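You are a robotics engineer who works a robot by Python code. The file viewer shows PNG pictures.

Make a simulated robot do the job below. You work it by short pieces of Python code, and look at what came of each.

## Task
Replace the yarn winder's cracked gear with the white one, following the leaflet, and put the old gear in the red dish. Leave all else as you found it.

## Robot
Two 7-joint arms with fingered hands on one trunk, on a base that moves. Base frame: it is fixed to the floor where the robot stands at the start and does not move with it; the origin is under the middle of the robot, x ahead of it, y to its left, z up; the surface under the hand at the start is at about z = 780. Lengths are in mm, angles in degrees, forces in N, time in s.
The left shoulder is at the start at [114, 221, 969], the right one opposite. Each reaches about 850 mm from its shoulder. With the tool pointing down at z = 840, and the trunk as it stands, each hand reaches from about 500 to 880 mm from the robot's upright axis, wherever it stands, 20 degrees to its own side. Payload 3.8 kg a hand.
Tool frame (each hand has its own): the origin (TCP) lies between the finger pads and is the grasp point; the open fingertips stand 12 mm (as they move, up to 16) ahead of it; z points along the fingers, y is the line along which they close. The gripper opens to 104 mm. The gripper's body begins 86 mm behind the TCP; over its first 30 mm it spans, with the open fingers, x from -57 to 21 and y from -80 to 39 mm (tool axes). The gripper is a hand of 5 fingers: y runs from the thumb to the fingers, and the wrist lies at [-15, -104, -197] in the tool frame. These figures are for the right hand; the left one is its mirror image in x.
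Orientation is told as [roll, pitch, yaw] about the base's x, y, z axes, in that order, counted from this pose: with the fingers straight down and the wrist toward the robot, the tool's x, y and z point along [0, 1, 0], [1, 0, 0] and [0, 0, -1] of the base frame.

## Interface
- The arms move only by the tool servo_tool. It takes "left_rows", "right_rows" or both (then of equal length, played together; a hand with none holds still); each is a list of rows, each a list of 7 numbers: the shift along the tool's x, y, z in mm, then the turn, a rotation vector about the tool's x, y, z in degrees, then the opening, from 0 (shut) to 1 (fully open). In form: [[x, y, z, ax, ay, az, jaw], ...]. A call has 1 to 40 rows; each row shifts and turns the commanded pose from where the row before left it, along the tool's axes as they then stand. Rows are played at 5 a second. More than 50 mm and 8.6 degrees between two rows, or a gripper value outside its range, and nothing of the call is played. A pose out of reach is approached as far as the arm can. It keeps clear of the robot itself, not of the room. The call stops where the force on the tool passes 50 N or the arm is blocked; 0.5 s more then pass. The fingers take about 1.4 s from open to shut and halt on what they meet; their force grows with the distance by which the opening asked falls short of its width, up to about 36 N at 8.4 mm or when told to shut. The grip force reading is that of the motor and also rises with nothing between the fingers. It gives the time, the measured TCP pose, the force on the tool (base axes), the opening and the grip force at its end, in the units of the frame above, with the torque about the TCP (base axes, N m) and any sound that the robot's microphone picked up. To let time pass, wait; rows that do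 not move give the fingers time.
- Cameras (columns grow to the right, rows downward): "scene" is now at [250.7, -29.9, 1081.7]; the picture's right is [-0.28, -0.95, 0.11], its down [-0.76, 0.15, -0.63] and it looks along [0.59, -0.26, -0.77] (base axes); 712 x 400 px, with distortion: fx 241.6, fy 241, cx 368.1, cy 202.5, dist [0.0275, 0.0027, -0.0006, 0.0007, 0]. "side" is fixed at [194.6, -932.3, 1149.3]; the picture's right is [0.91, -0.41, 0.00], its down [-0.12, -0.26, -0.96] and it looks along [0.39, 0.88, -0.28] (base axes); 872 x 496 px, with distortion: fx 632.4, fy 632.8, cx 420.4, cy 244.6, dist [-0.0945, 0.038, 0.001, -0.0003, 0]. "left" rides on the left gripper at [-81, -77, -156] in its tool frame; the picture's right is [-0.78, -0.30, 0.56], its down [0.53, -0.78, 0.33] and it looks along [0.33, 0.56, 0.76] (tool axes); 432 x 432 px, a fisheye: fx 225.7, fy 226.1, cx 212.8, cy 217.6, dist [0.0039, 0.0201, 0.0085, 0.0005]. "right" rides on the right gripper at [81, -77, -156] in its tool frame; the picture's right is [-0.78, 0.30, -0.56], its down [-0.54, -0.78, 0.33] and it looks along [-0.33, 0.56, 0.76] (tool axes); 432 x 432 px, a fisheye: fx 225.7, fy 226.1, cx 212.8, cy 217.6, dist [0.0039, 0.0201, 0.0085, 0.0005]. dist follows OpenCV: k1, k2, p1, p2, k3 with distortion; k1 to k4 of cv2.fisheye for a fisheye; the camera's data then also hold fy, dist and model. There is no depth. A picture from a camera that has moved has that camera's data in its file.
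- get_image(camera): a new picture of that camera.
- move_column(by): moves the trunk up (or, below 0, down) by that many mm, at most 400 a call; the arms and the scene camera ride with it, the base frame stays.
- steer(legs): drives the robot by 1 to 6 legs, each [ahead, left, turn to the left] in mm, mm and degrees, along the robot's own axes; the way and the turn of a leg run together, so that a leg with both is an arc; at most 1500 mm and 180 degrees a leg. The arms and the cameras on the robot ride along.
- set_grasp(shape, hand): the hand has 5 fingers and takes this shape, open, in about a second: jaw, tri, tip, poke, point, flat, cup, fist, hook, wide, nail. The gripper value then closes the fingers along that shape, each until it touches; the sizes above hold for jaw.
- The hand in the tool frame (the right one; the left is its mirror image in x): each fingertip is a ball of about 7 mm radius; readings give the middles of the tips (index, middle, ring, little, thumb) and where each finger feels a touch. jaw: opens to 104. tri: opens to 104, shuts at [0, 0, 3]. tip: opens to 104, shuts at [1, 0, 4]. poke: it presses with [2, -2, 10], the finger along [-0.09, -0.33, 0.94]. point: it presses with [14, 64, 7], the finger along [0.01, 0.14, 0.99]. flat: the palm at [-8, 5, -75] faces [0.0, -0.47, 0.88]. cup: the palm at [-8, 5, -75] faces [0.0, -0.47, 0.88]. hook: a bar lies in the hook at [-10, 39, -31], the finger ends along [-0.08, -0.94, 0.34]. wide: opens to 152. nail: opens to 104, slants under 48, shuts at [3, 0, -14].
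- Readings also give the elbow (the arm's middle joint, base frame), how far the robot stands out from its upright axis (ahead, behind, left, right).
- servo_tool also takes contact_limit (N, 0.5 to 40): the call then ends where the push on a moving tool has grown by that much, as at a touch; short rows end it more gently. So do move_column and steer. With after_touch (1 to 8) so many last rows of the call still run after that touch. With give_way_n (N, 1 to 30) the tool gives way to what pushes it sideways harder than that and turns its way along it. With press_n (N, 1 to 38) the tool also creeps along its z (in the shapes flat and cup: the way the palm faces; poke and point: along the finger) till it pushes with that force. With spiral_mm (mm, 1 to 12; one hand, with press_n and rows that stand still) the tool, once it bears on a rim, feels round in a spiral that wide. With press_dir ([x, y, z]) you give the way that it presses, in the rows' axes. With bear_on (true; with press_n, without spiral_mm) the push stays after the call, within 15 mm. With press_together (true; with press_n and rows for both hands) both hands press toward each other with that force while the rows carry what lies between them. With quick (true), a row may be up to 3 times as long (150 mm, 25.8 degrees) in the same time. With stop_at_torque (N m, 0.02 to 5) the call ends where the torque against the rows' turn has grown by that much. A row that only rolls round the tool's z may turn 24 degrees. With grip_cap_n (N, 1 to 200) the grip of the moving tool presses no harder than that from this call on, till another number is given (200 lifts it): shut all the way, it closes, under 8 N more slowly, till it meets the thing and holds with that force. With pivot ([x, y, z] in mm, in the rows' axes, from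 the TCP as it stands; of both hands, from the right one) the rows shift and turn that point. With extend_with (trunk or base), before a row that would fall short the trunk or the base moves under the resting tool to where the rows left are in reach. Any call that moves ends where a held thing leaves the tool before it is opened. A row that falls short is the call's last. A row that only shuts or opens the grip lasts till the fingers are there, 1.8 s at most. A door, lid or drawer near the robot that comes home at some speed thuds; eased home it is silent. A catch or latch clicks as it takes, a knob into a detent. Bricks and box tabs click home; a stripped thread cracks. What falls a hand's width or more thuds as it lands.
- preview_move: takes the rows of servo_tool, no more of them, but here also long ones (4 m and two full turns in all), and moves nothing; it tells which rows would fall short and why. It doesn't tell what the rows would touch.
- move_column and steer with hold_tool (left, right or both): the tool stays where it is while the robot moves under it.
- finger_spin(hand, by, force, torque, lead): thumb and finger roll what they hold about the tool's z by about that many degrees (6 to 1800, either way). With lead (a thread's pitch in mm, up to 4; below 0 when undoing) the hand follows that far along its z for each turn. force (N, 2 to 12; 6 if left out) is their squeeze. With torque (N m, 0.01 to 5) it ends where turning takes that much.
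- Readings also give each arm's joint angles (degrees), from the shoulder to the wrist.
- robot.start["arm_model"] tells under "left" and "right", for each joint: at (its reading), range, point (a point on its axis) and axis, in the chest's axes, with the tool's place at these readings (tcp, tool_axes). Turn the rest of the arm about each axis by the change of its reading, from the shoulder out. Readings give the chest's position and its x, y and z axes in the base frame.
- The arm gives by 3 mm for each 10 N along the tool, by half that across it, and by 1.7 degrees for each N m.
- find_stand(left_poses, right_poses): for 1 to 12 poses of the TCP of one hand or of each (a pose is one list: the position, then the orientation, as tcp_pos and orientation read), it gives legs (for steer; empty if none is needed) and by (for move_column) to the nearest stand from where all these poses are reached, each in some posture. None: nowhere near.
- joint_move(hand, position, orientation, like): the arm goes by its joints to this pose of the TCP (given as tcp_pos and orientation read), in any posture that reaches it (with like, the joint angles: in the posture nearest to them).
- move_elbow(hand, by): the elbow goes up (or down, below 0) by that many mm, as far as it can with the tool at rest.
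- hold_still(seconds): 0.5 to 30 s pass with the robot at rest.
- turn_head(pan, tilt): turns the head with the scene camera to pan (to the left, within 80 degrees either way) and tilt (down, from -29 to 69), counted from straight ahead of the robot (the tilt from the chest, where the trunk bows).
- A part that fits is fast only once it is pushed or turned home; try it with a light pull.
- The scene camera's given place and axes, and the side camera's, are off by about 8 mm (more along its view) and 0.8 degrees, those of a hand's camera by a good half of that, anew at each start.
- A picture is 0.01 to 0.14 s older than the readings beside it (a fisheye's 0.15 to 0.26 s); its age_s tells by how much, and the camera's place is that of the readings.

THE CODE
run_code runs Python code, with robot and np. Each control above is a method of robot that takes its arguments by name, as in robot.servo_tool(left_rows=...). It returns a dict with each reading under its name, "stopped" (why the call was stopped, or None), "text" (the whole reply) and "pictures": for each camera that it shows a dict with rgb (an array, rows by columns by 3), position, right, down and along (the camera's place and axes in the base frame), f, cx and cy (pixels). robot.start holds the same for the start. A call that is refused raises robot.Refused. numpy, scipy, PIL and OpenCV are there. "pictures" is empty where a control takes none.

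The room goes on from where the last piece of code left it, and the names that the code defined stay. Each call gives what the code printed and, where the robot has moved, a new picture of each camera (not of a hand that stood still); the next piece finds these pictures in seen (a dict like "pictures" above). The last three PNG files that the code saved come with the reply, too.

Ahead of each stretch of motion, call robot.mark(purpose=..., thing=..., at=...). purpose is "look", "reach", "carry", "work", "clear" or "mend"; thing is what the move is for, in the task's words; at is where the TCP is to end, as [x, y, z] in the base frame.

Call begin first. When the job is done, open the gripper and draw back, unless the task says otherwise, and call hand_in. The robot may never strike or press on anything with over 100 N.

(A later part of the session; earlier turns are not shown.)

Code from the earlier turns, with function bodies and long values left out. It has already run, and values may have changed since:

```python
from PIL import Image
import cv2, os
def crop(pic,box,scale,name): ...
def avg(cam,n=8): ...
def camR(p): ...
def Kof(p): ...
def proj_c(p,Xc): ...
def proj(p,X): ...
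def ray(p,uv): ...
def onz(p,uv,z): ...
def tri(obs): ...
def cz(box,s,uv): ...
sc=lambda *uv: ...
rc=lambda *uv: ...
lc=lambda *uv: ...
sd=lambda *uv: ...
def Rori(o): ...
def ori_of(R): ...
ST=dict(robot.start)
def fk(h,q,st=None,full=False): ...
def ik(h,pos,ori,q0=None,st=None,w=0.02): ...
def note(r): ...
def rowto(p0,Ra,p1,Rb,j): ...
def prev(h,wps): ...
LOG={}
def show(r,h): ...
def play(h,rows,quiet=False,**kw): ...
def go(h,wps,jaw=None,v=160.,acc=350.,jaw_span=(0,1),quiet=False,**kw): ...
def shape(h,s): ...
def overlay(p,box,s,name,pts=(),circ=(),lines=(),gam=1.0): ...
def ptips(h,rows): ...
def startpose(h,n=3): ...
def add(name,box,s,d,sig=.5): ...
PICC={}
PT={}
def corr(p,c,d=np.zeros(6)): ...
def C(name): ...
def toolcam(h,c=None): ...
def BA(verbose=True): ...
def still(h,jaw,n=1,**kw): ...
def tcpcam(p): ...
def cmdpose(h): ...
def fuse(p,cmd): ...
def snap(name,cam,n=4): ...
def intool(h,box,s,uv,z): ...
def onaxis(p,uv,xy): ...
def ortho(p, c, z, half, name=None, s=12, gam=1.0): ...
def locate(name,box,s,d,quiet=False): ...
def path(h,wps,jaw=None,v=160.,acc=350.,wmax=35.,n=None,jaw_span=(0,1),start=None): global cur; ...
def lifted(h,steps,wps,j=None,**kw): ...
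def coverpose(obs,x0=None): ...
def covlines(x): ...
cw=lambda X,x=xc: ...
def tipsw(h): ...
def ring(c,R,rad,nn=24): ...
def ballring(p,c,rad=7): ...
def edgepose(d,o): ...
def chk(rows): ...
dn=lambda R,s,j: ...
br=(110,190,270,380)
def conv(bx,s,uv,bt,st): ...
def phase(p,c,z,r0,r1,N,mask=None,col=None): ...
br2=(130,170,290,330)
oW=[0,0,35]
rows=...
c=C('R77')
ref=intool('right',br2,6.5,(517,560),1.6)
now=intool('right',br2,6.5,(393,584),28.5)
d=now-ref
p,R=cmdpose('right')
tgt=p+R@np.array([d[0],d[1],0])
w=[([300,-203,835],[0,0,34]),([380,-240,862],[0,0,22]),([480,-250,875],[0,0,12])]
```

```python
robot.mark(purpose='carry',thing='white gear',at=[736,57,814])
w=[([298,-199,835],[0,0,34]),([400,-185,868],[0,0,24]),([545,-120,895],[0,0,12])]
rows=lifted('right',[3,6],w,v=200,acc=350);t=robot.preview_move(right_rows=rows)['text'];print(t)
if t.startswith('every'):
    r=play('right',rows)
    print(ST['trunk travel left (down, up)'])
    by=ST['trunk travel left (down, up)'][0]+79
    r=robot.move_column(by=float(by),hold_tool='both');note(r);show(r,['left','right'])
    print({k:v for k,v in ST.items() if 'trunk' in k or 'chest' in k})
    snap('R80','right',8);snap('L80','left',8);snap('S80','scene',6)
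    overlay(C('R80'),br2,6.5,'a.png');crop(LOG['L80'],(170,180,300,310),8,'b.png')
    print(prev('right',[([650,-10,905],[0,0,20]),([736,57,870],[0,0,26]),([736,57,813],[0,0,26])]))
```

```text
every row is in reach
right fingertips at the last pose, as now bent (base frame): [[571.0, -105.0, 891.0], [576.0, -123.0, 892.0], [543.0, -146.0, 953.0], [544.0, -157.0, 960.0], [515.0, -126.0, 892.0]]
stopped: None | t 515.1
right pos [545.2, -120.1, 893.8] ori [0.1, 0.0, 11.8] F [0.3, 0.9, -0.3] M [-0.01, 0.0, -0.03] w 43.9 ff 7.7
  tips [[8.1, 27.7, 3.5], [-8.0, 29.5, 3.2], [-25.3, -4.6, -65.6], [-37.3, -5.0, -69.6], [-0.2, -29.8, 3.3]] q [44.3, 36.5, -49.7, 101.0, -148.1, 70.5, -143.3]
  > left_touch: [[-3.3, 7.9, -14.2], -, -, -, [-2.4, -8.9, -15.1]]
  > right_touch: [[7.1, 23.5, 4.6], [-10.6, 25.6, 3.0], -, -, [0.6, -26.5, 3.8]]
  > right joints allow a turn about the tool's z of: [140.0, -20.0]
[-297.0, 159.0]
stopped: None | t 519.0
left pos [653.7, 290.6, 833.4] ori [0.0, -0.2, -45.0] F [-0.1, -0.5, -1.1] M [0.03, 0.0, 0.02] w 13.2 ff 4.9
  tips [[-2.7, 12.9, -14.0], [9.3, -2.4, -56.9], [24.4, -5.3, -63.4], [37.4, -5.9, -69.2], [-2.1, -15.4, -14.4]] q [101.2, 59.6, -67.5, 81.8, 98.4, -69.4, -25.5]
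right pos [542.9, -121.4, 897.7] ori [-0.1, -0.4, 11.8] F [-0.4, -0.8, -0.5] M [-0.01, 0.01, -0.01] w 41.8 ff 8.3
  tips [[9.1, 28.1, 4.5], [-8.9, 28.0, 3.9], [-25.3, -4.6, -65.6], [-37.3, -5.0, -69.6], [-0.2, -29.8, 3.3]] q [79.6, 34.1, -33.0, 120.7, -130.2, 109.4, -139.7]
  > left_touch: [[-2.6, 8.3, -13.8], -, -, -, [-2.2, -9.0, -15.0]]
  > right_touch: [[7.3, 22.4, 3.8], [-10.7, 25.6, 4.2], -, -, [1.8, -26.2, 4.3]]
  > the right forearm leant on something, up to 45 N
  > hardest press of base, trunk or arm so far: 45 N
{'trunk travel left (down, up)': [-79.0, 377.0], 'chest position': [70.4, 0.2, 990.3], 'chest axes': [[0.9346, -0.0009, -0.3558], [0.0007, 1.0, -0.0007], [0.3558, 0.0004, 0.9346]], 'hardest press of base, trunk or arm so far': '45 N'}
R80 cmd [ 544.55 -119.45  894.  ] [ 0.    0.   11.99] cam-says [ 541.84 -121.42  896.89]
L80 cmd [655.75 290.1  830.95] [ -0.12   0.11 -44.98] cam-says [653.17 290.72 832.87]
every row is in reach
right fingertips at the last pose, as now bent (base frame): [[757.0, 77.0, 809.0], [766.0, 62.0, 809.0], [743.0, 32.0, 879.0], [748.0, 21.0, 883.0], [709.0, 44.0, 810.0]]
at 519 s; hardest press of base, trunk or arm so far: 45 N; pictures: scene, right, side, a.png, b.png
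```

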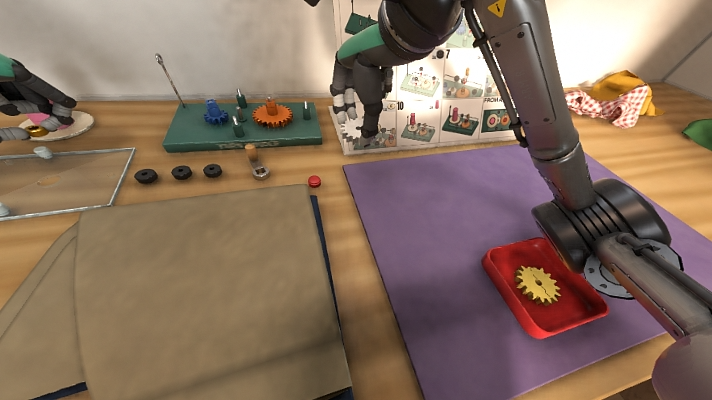

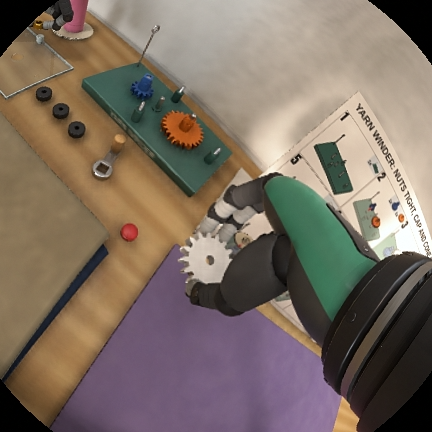

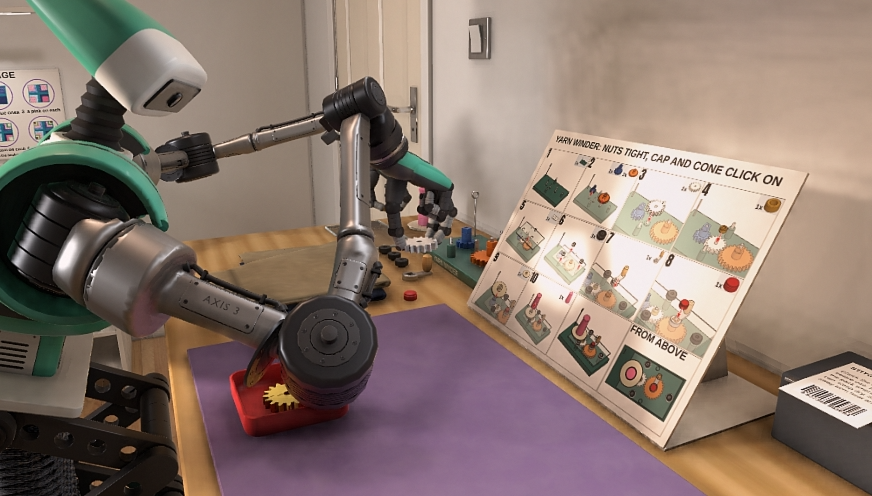

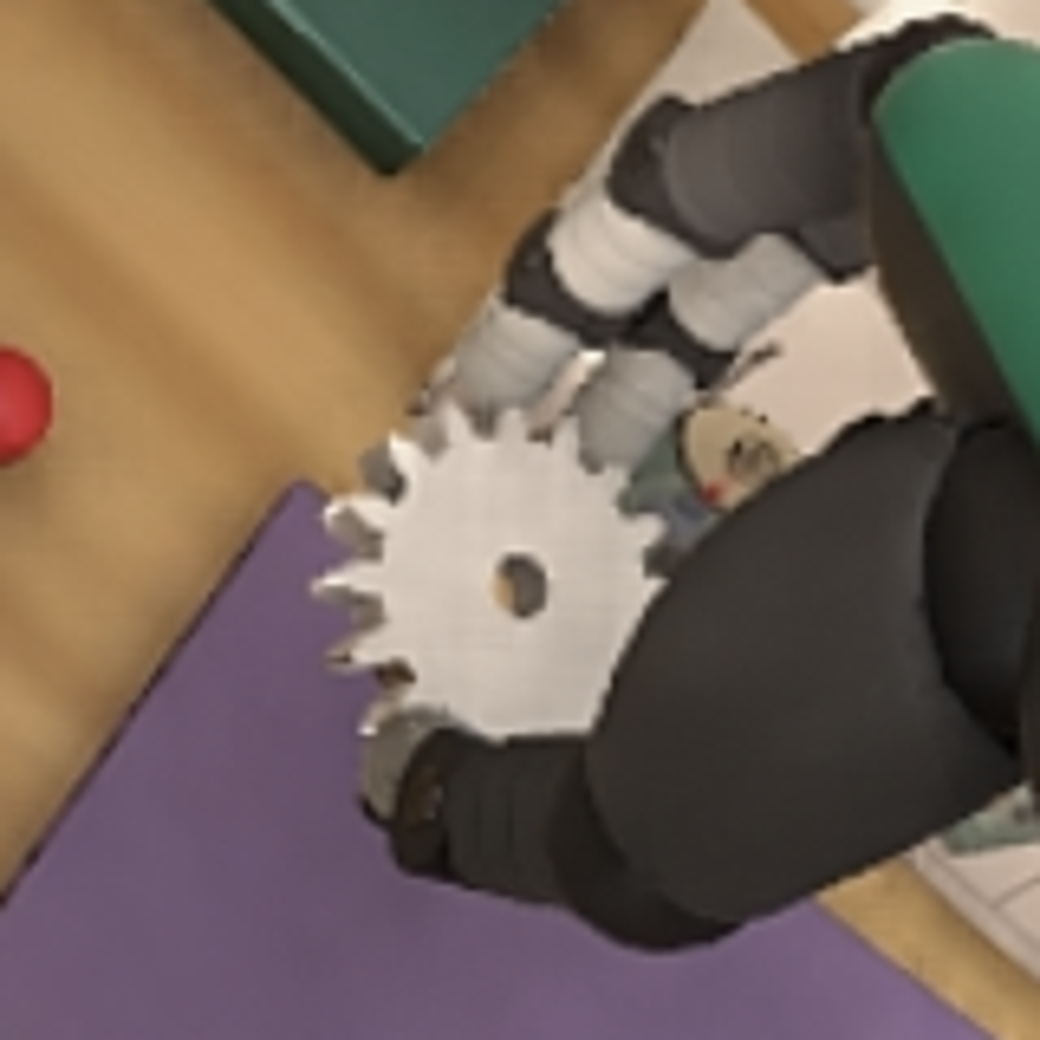

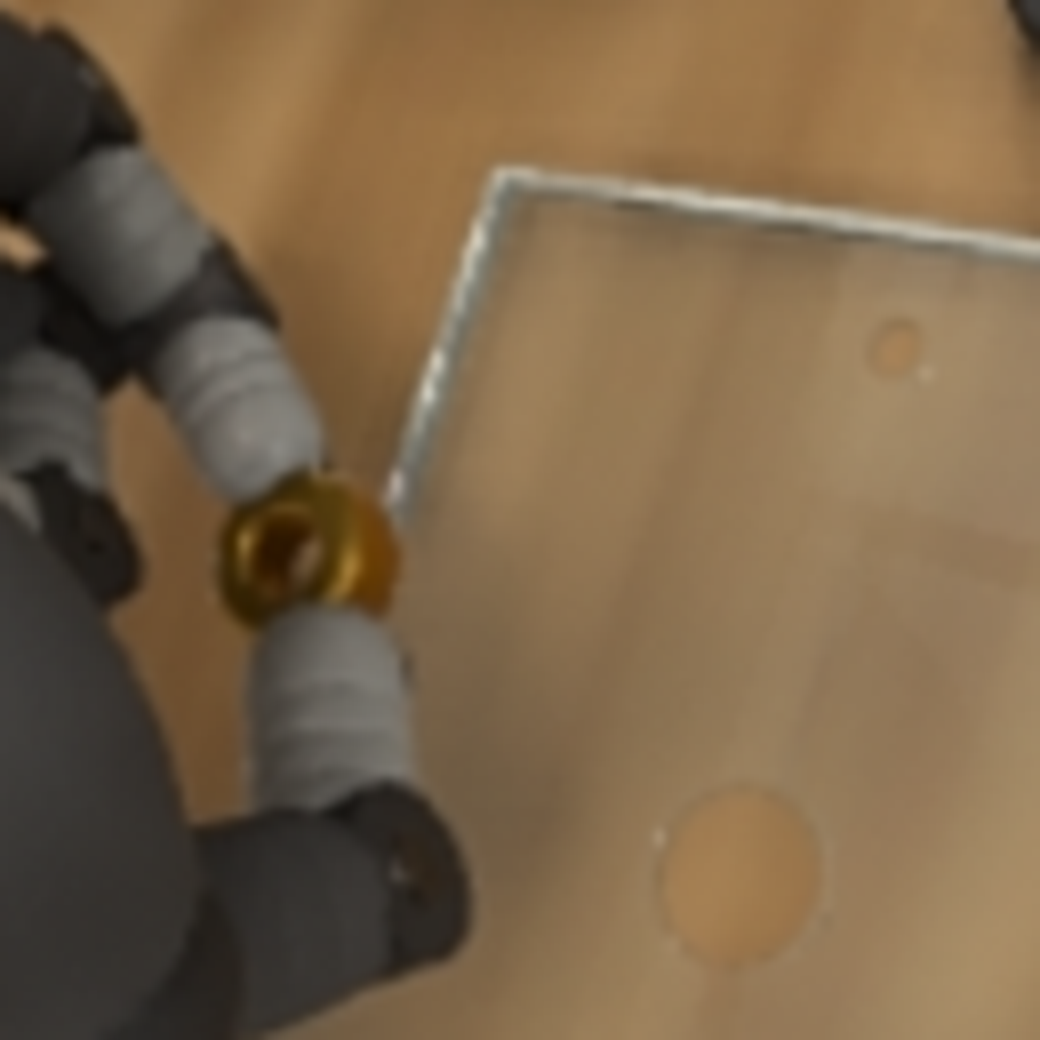

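```python
print(ST['right_elbow'])
robot.mark(purpose='mend',thing='red dish',at=[545,-120,895])
r=robot.move_elbow(hand='right',by=130);note(r);show(r,['right']);print(ST['right_elbow'],{k:v for k,v in ST.items() if 'trunk' in k or 'chest' in k})
snap('R81','right',8);snap('S81','scene',6);snap('D81','side',6)
crop(LOG['S81'],(430,225,640,365),5,'a.png');crop(LOG['D81'],(210,335,360,450),7,'b.png');overlay(C('R81'),br2,6.5,'c.png')
```

```text
[337.7, -372.7, 865.6]
stopped: None | t 520.6
right pos [545.4, -119.4, 895.0] ori [0.1, 0.0, 12.1] F [1.0, 0.4, -0.3] M [-0.02, 0.0, -0.01] w 40.5 ff 8.2
  tips [[9.1, 28.1, 4.5], [-7.9, 28.5, 4.1], [-25.3, -4.6, -65.6], [-37.3, -5.0, -69.6], [0.0, -28.7, 4.0]] q [114.4, 53.4, -71.8, 120.7, -108.0, 85.2, -125.9]
  > left_touch: [[-2.7, 8.2, -14.0], -, -, -, [-1.1, -9.5, -14.9]]
  > right_touch: [[6.8, 23.1, 3.4], [-8.2, 24.8, 4.6], -, -, [0.9, -25.2, 3.9]]
  > the right forearm leant on something, up to 43 N
  > hardest press of base, trunk or arm so far: 45 N
[307.2, -437.0, 995.1] {'trunk travel left (down, up)': [-79.0, 377.0], 'chest position': [76.5, 0.7, 986.9], 'chest axes': [[0.9311, -0.0001, -0.3648], [0.0001, 1.0, 0.0], [0.3648, 0.0, 0.9311]], 'hardest press of base, trunk or arm so far': '45 N'}
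R81 cmd [ 544.6  -119.35  894.  ] [-0.01  0.   11.98] cam-says [ 544.26 -120.2   893.15]
at 521 s; hardest press of base, trunk or arm so far: 45 N; pictures: scene, right, left, side, a.png, b.png, c.png
```

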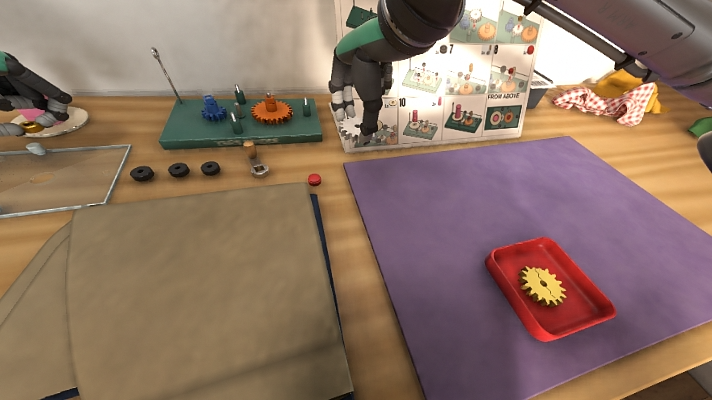

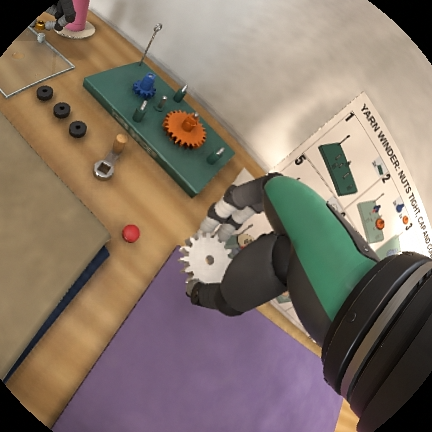

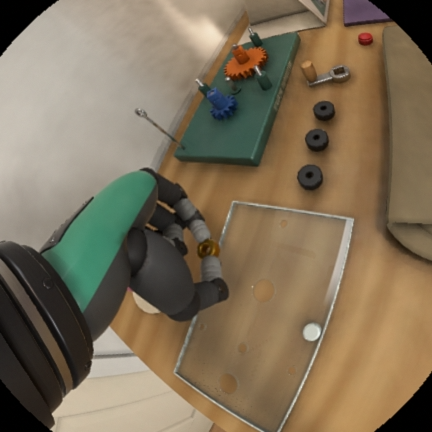

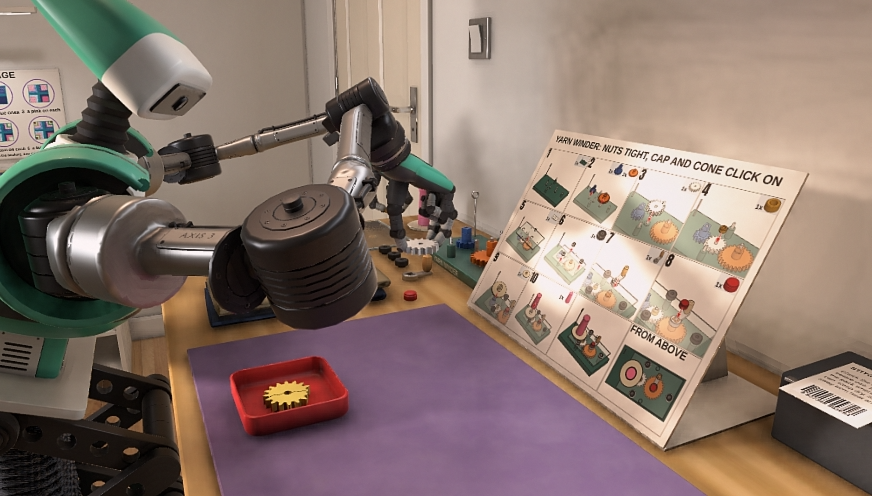

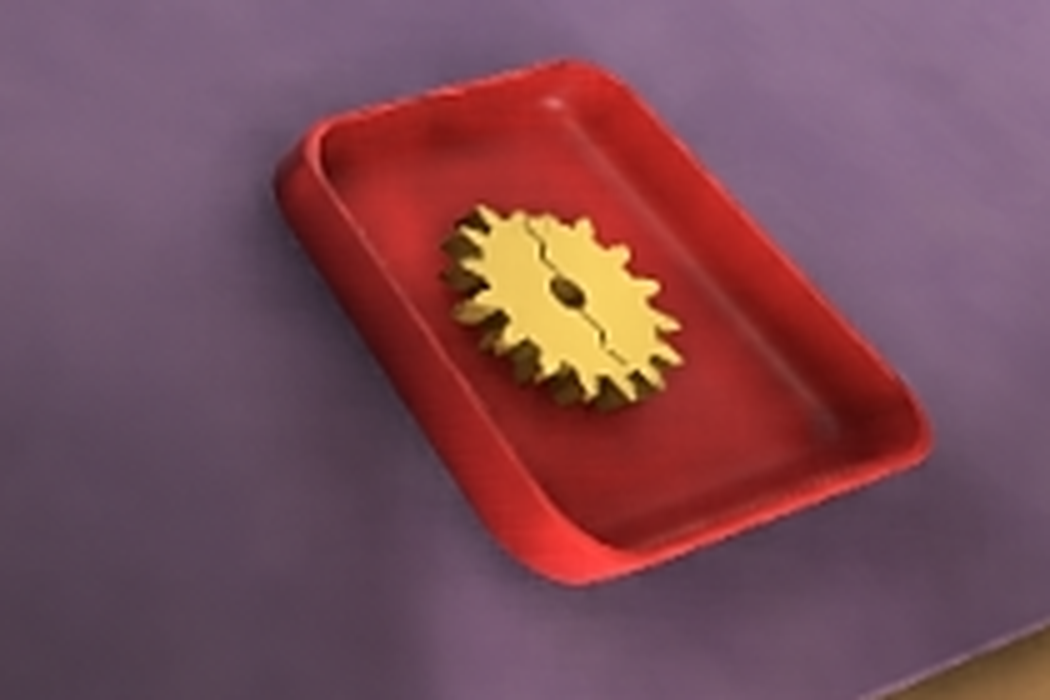

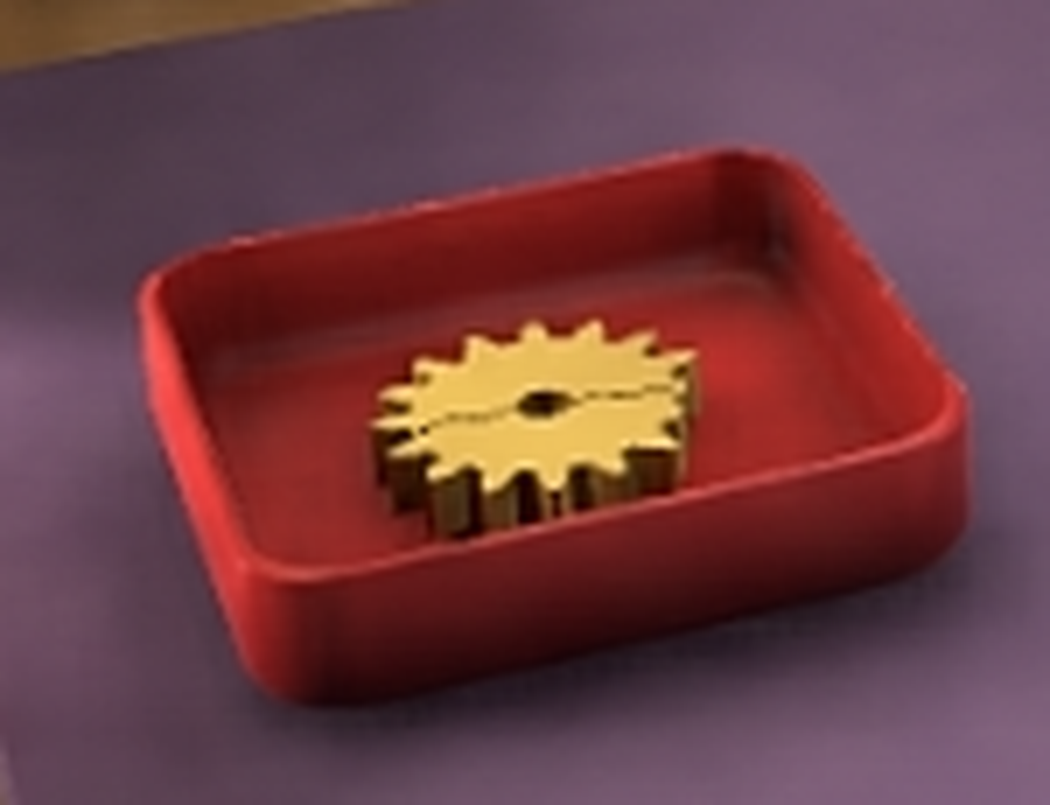

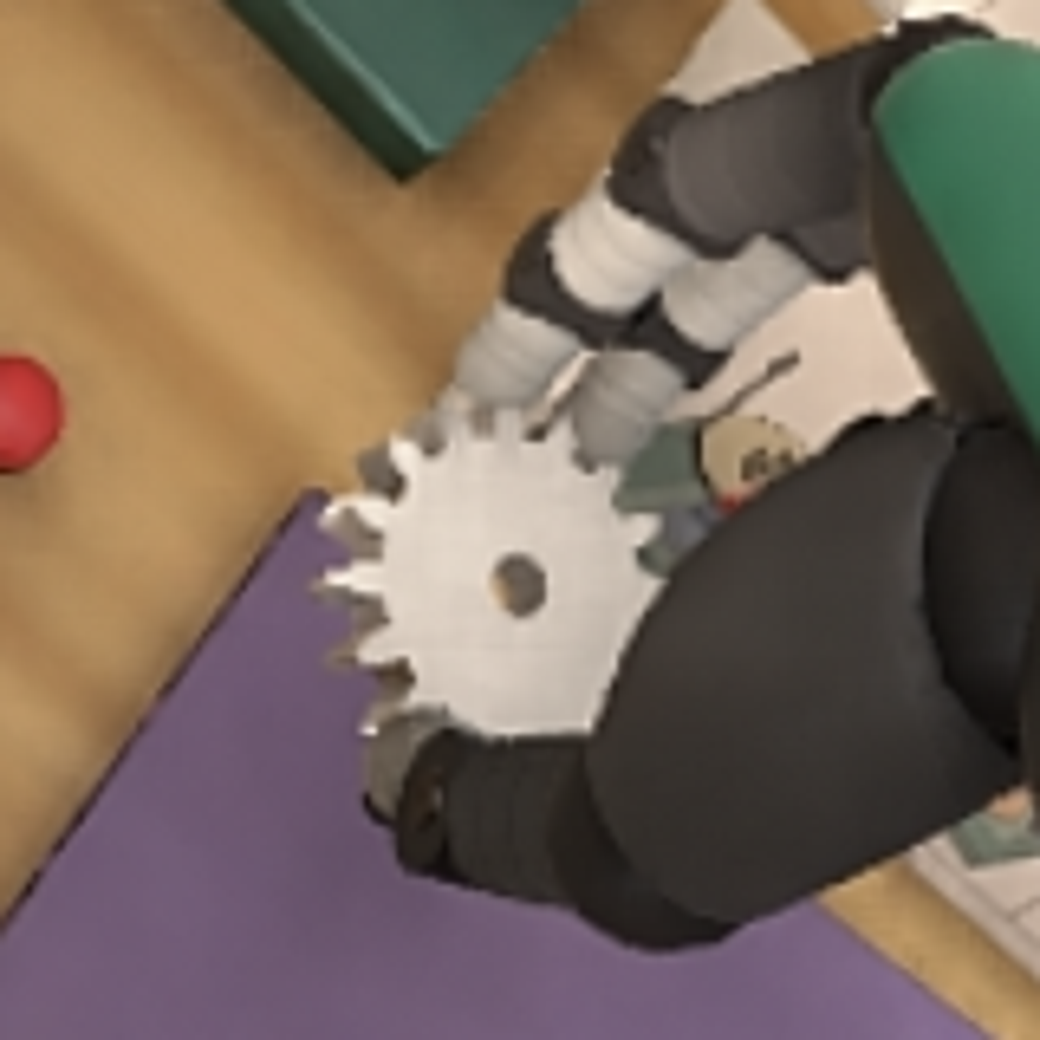

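```python
robot.mark(purpose='carry',thing='white gear',at=[736,57,814])
w=[([640,-20,903],[0,0,20]),([715,45,890],[0,0,26]),([735.5,56.7,868],[0,0,27])]
rows=path('right',w,v=170,acc=320);t=robot.preview_move(right_rows=rows)['text'];print(t)
if t.startswith('every'):
    r=play('right',rows);print(ST['right_elbow'])
    snap('R82','right',10);snap('L82','left',8);snap('D82','side',6);snap('S82','scene',6)
    overlay(C('R82'),br,6,'a.png');crop(LOG['D82'],(440,195,520,275),12,'b.png');crop(LOG['L82'],(180,10,320,130),8,'c.png')
```

```text
every row is in reach
right fingertips at the last pose, as now bent (base frame): [[756.0, 77.0, 864.0], [765.0, 63.0, 864.0], [742.0, 32.0, 934.0], [748.0, 21.0, 938.0], [710.0, 44.0, 865.0]]
stopped: None | t 523.1
right pos [736.0, 57.3, 868.3] ori [0.1, 0.3, 27.0] F [-0.4, -0.1, -0.4] M [0.01, -0.01, 0.01] w 40.6 ff 8.0
  tips [[8.0, 27.4, 4.3], [-8.0, 28.3, 3.5], [-25.3, -4.6, -65.6], [-37.3, -5.0, -69.6], [1.5, -28.2, 2.8]] q [114.6, 4.0, -76.1, 50.0, -108.5, 68.1, -160.3]
  > left_touch: [[-3.1, 8.2, -14.5], -, -, -, [-1.9, -9.1, -14.8]]
  > right_touch: [[8.1, 23.7, 3.7], [-6.6, 25.5, 5.3], -, -, [0.0, -26.3, 4.9]]
  > right joints allow a turn about the tool's z of: [50.0, 0.0]
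  > hardest press of base, trunk or arm so far: 45 N
[403.5, -212.5, 996.0]
R82 cmd [735.5  56.7 868. ] [-0.01  0.   27.  ] cam-says [734.38  58.1  868.29]
L82 cmd [655.75 290.1  830.95] [ -0.12   0.11 -44.98] cam-says [655.93 290.86 830.87]
at 523 s; hardest press of base, trunk or arm so far: 45 N; pictures: scene, right, side, a.png, b.png, c.png
```

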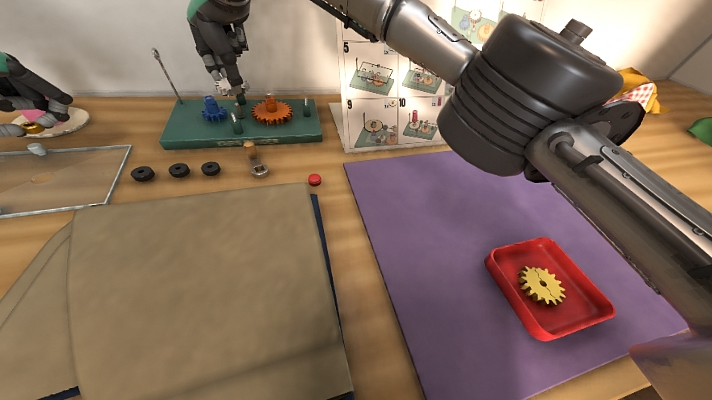

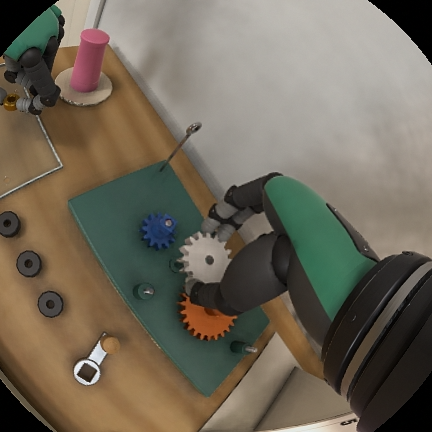

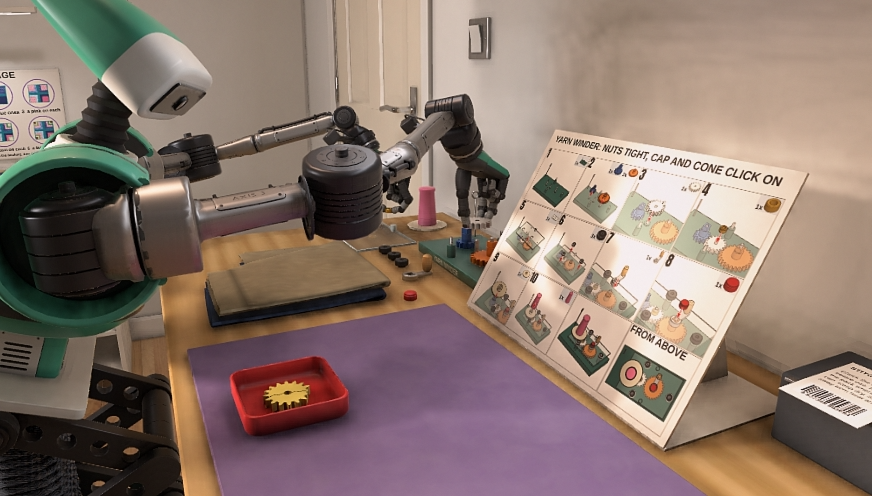

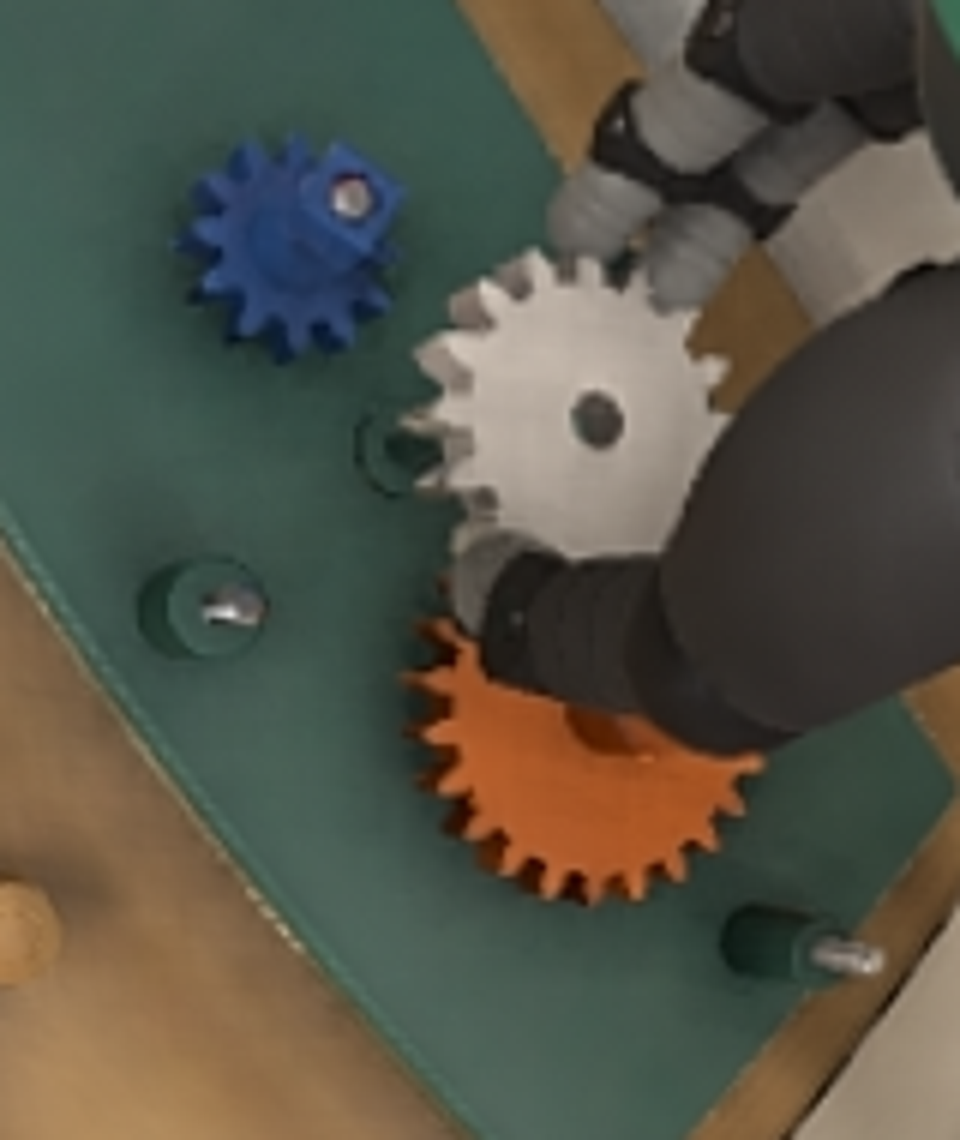

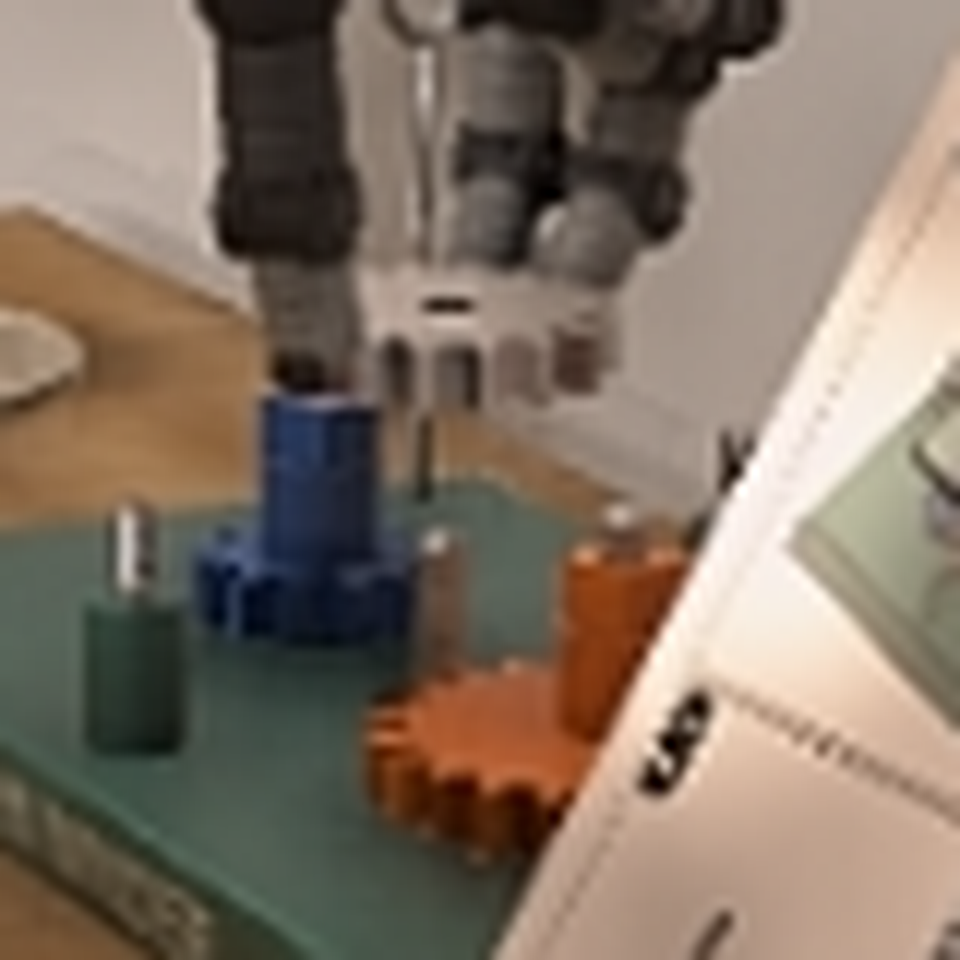

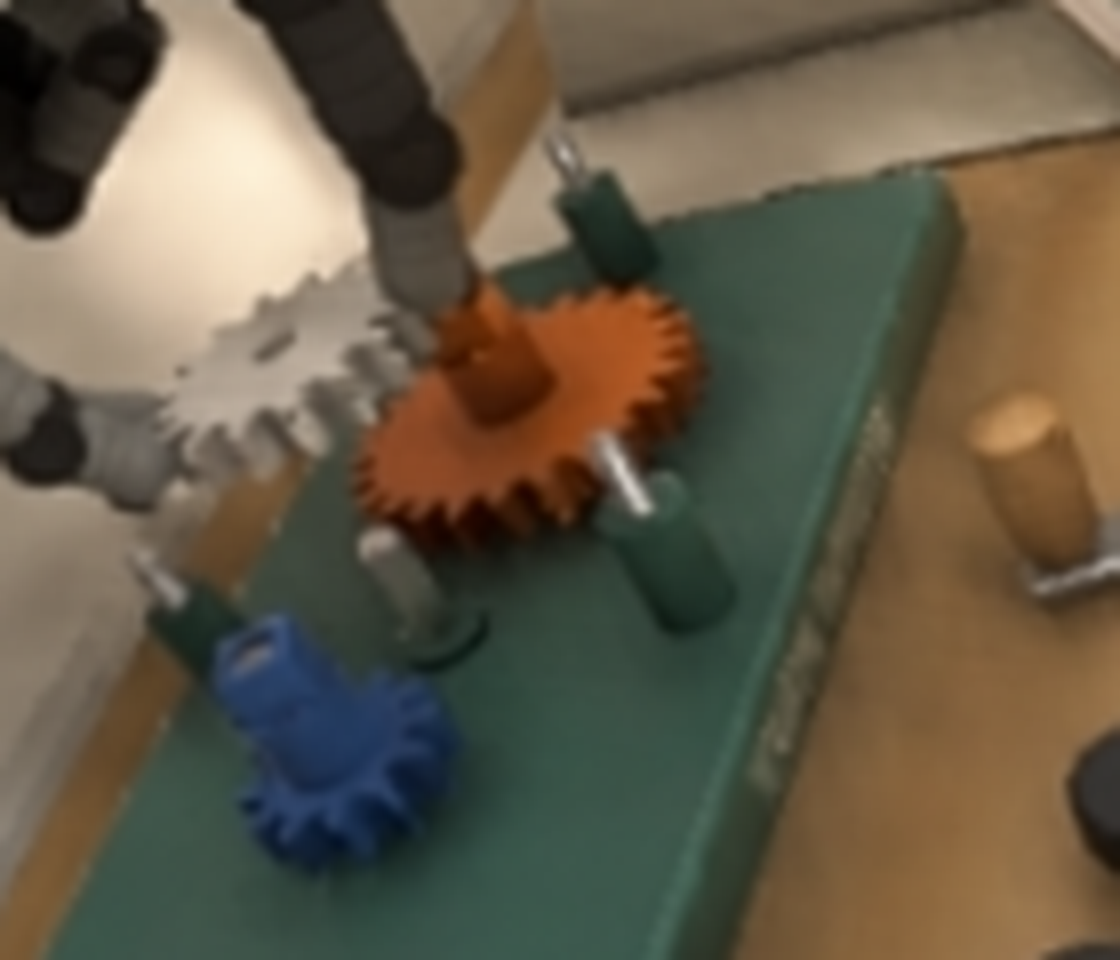

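```python
t,Rt=locate('R82',br,6,{'studF':(246,605),'studR':(868,958),'pinBlue':(349,197),**{k:conv((0,0,432,432),1,uv,br,6) for k,uv in {'n1':(50.3,304),'n2':(29,263.7),'n3':(8.3,223.8)}.items()}})
bl2=(180,10,320,130);bd2=(440,195,520,275)
locate('L82',bl2,8,{'studF':(604,441),'studR':(556,140),'studB':(140,558),'pinBlue':(253,655),'pinI':(378,543),'baseFR':(930,172)})
print('hole',tri([(C('R82'),cz(br,6,(597,419))),(C('L82'),cz(bl2,8,(277,346))),(C('D82'),cz(bd2,12,(447,305)))]))
print('pin',tri([(C('L82'),cz(bl2,8,(378,543))),(C('D82'),cz(bd2,12,(437,537))),(C('R70'),cz(br,6,(432,452)))]))
def gearlines(c,N,ph,R=np.eye(3),m=3.):
    rp=m*N/2;P=[]
    for k in range(N):
        a=np.radians(ph+360/N*k)
        for r_,hw in [(rp-3.75,-2.7),(rp,-2.0),(rp+3,-0.6),(rp+3,0.6),(rp,2.0),(rp-3.75,2.7)]:
            P.append(np.array(c)+R@np.array([r_*np.cos(a+hw/r_),r_*np.sin(a+hw/r_),0]))
    return [(P[i],P[(i+1)%len(P)]) for i in range(len(P))]
def orthog(p,c,z,half,name,s,gs=(),gam=1.):
    im=ortho(p,c,z,half,None,s,gam).copy()
    for g in gs:
        for a,b_ in g: cv2.line(im,(int((half-(a[1]-c[1]))*s),int((half-(a[0]-c[0]))*s)),(int((half-(b_[1]-c[1]))*s),int((half-(b_[0]-c[0]))*s)),(255,255,0),1,cv2.LINE_AA)
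    Image.fromarray(im).save(name)
c=C('R82')
orthog(c,(738.9,98.2),812.5,30,'a.png',16,gam=.7);orthog(c,(735.7,-3),812.5,46,'b.png',11)
orthog(c,(737,55),866.5,36,'c.png',14)
```

```text
R82 shift [-0.   -0.82  3.36 -0.06 -0.    0.06] res px [ 0.  -0.5  1.  -0.4  0.8  1.   0.2  0.1 -0.5 -0.  -1.1 -0.4]
  true TCP [735.38  56.33 871.55] [ 0.02  0.23 27.06]  minus cmd [-0.12 -0.37  3.55]
L82 shift [-0.37  0.39 -0.06  0.05 -0.01 -0.08] res px [-0.4  0.6 -0.7 -0.1 -0.5 -0.5  0.1 -0.5  0.3  0.4  1.4  0.2]
  true TCP [655.57 290.59 830.89] [ -0.12   0.18 -45.05]  minus cmd [-0.18  0.49 -0.06]
hole (array([735.63,  50.14, 865.51]), [1.4, 1.9, 2.1])
pin (array([737.9 ,  56.38, 825.58]), [0.6, 1.0, 0.4])
at 523 s; hardest press of base, trunk or arm so far: 45 N; pictures: a.png, b.png, c.png
```

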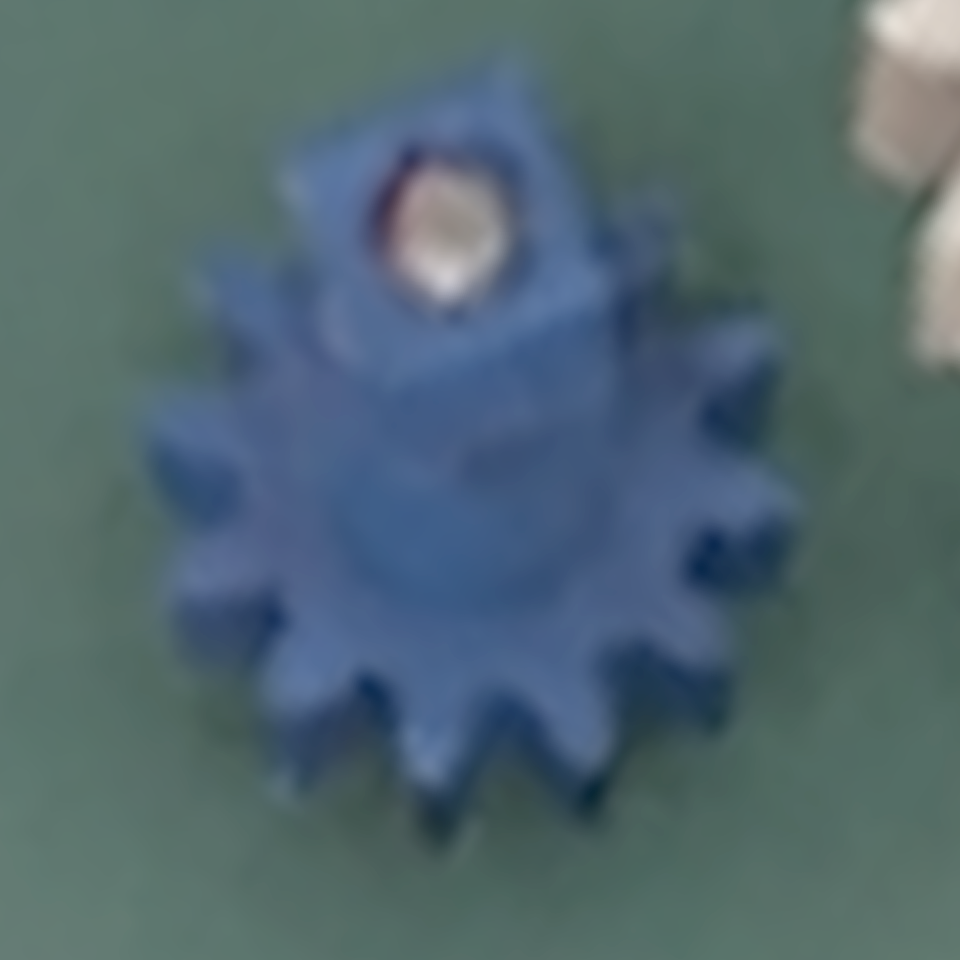

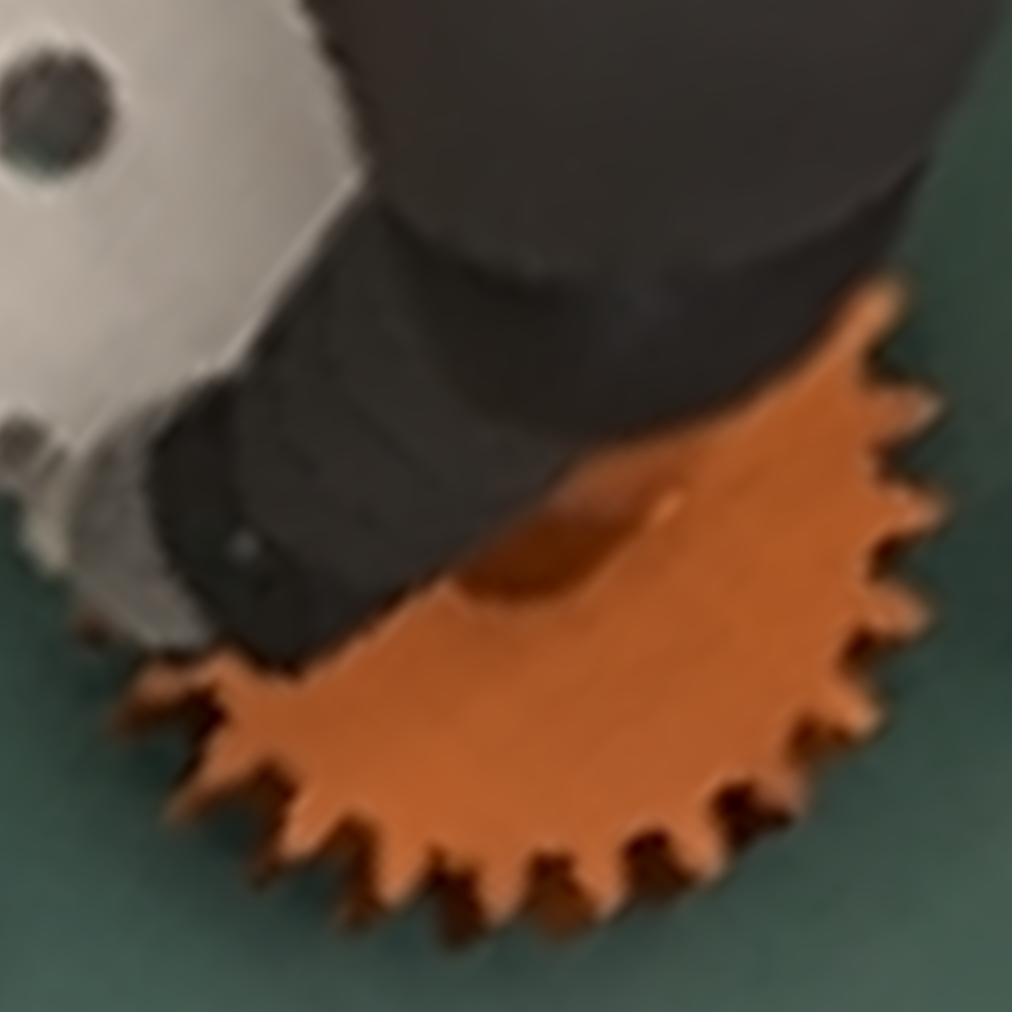

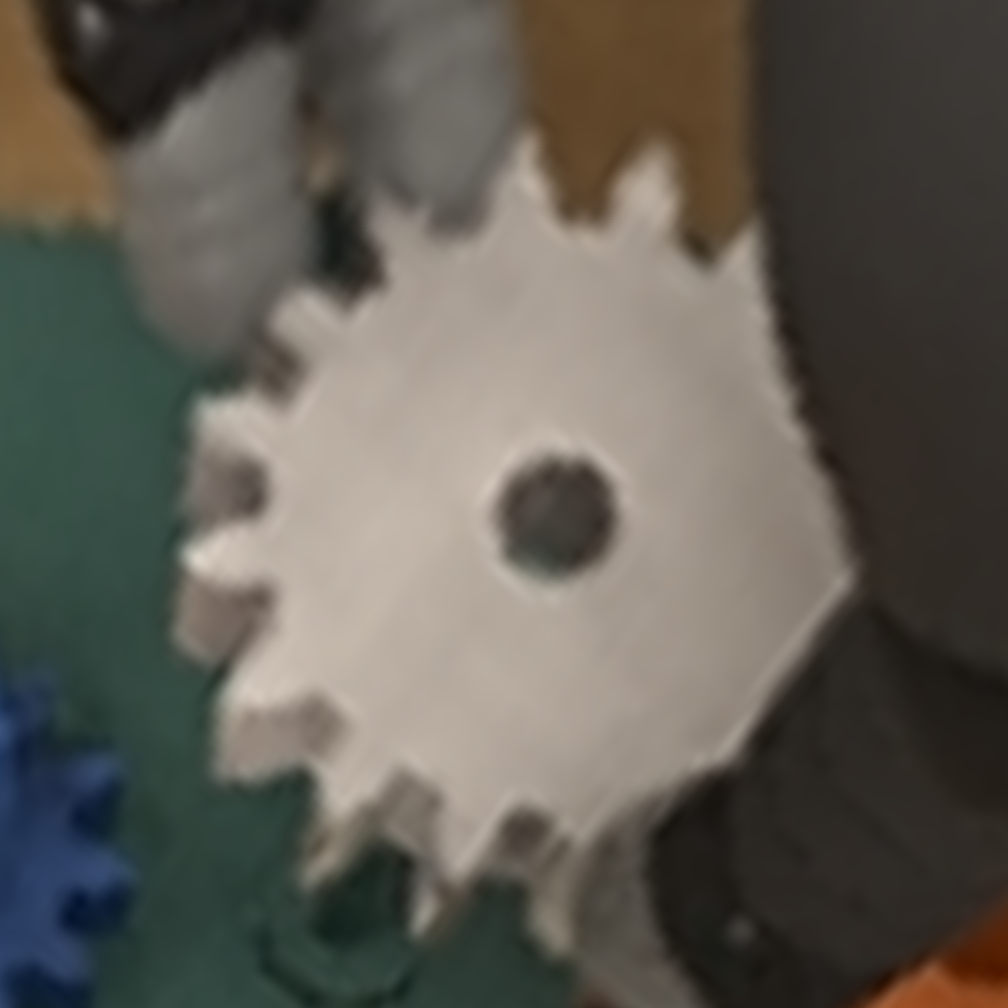

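```python
PICC['R82']=np.zeros(6);b3=(0,170,220,420)
overlay(C('R82'),b3,4.5,'a.png',pts=[PT[k] for k in['n1','n2','n3','baseFL','baseFR','studF','pinBlue']]);crop(LOG['R82'],b3,4.5,'b.png')
```

```text
at 523 s; hardest press of base, trunk or arm so far: 45 N; pictures: a.png, b.png
```

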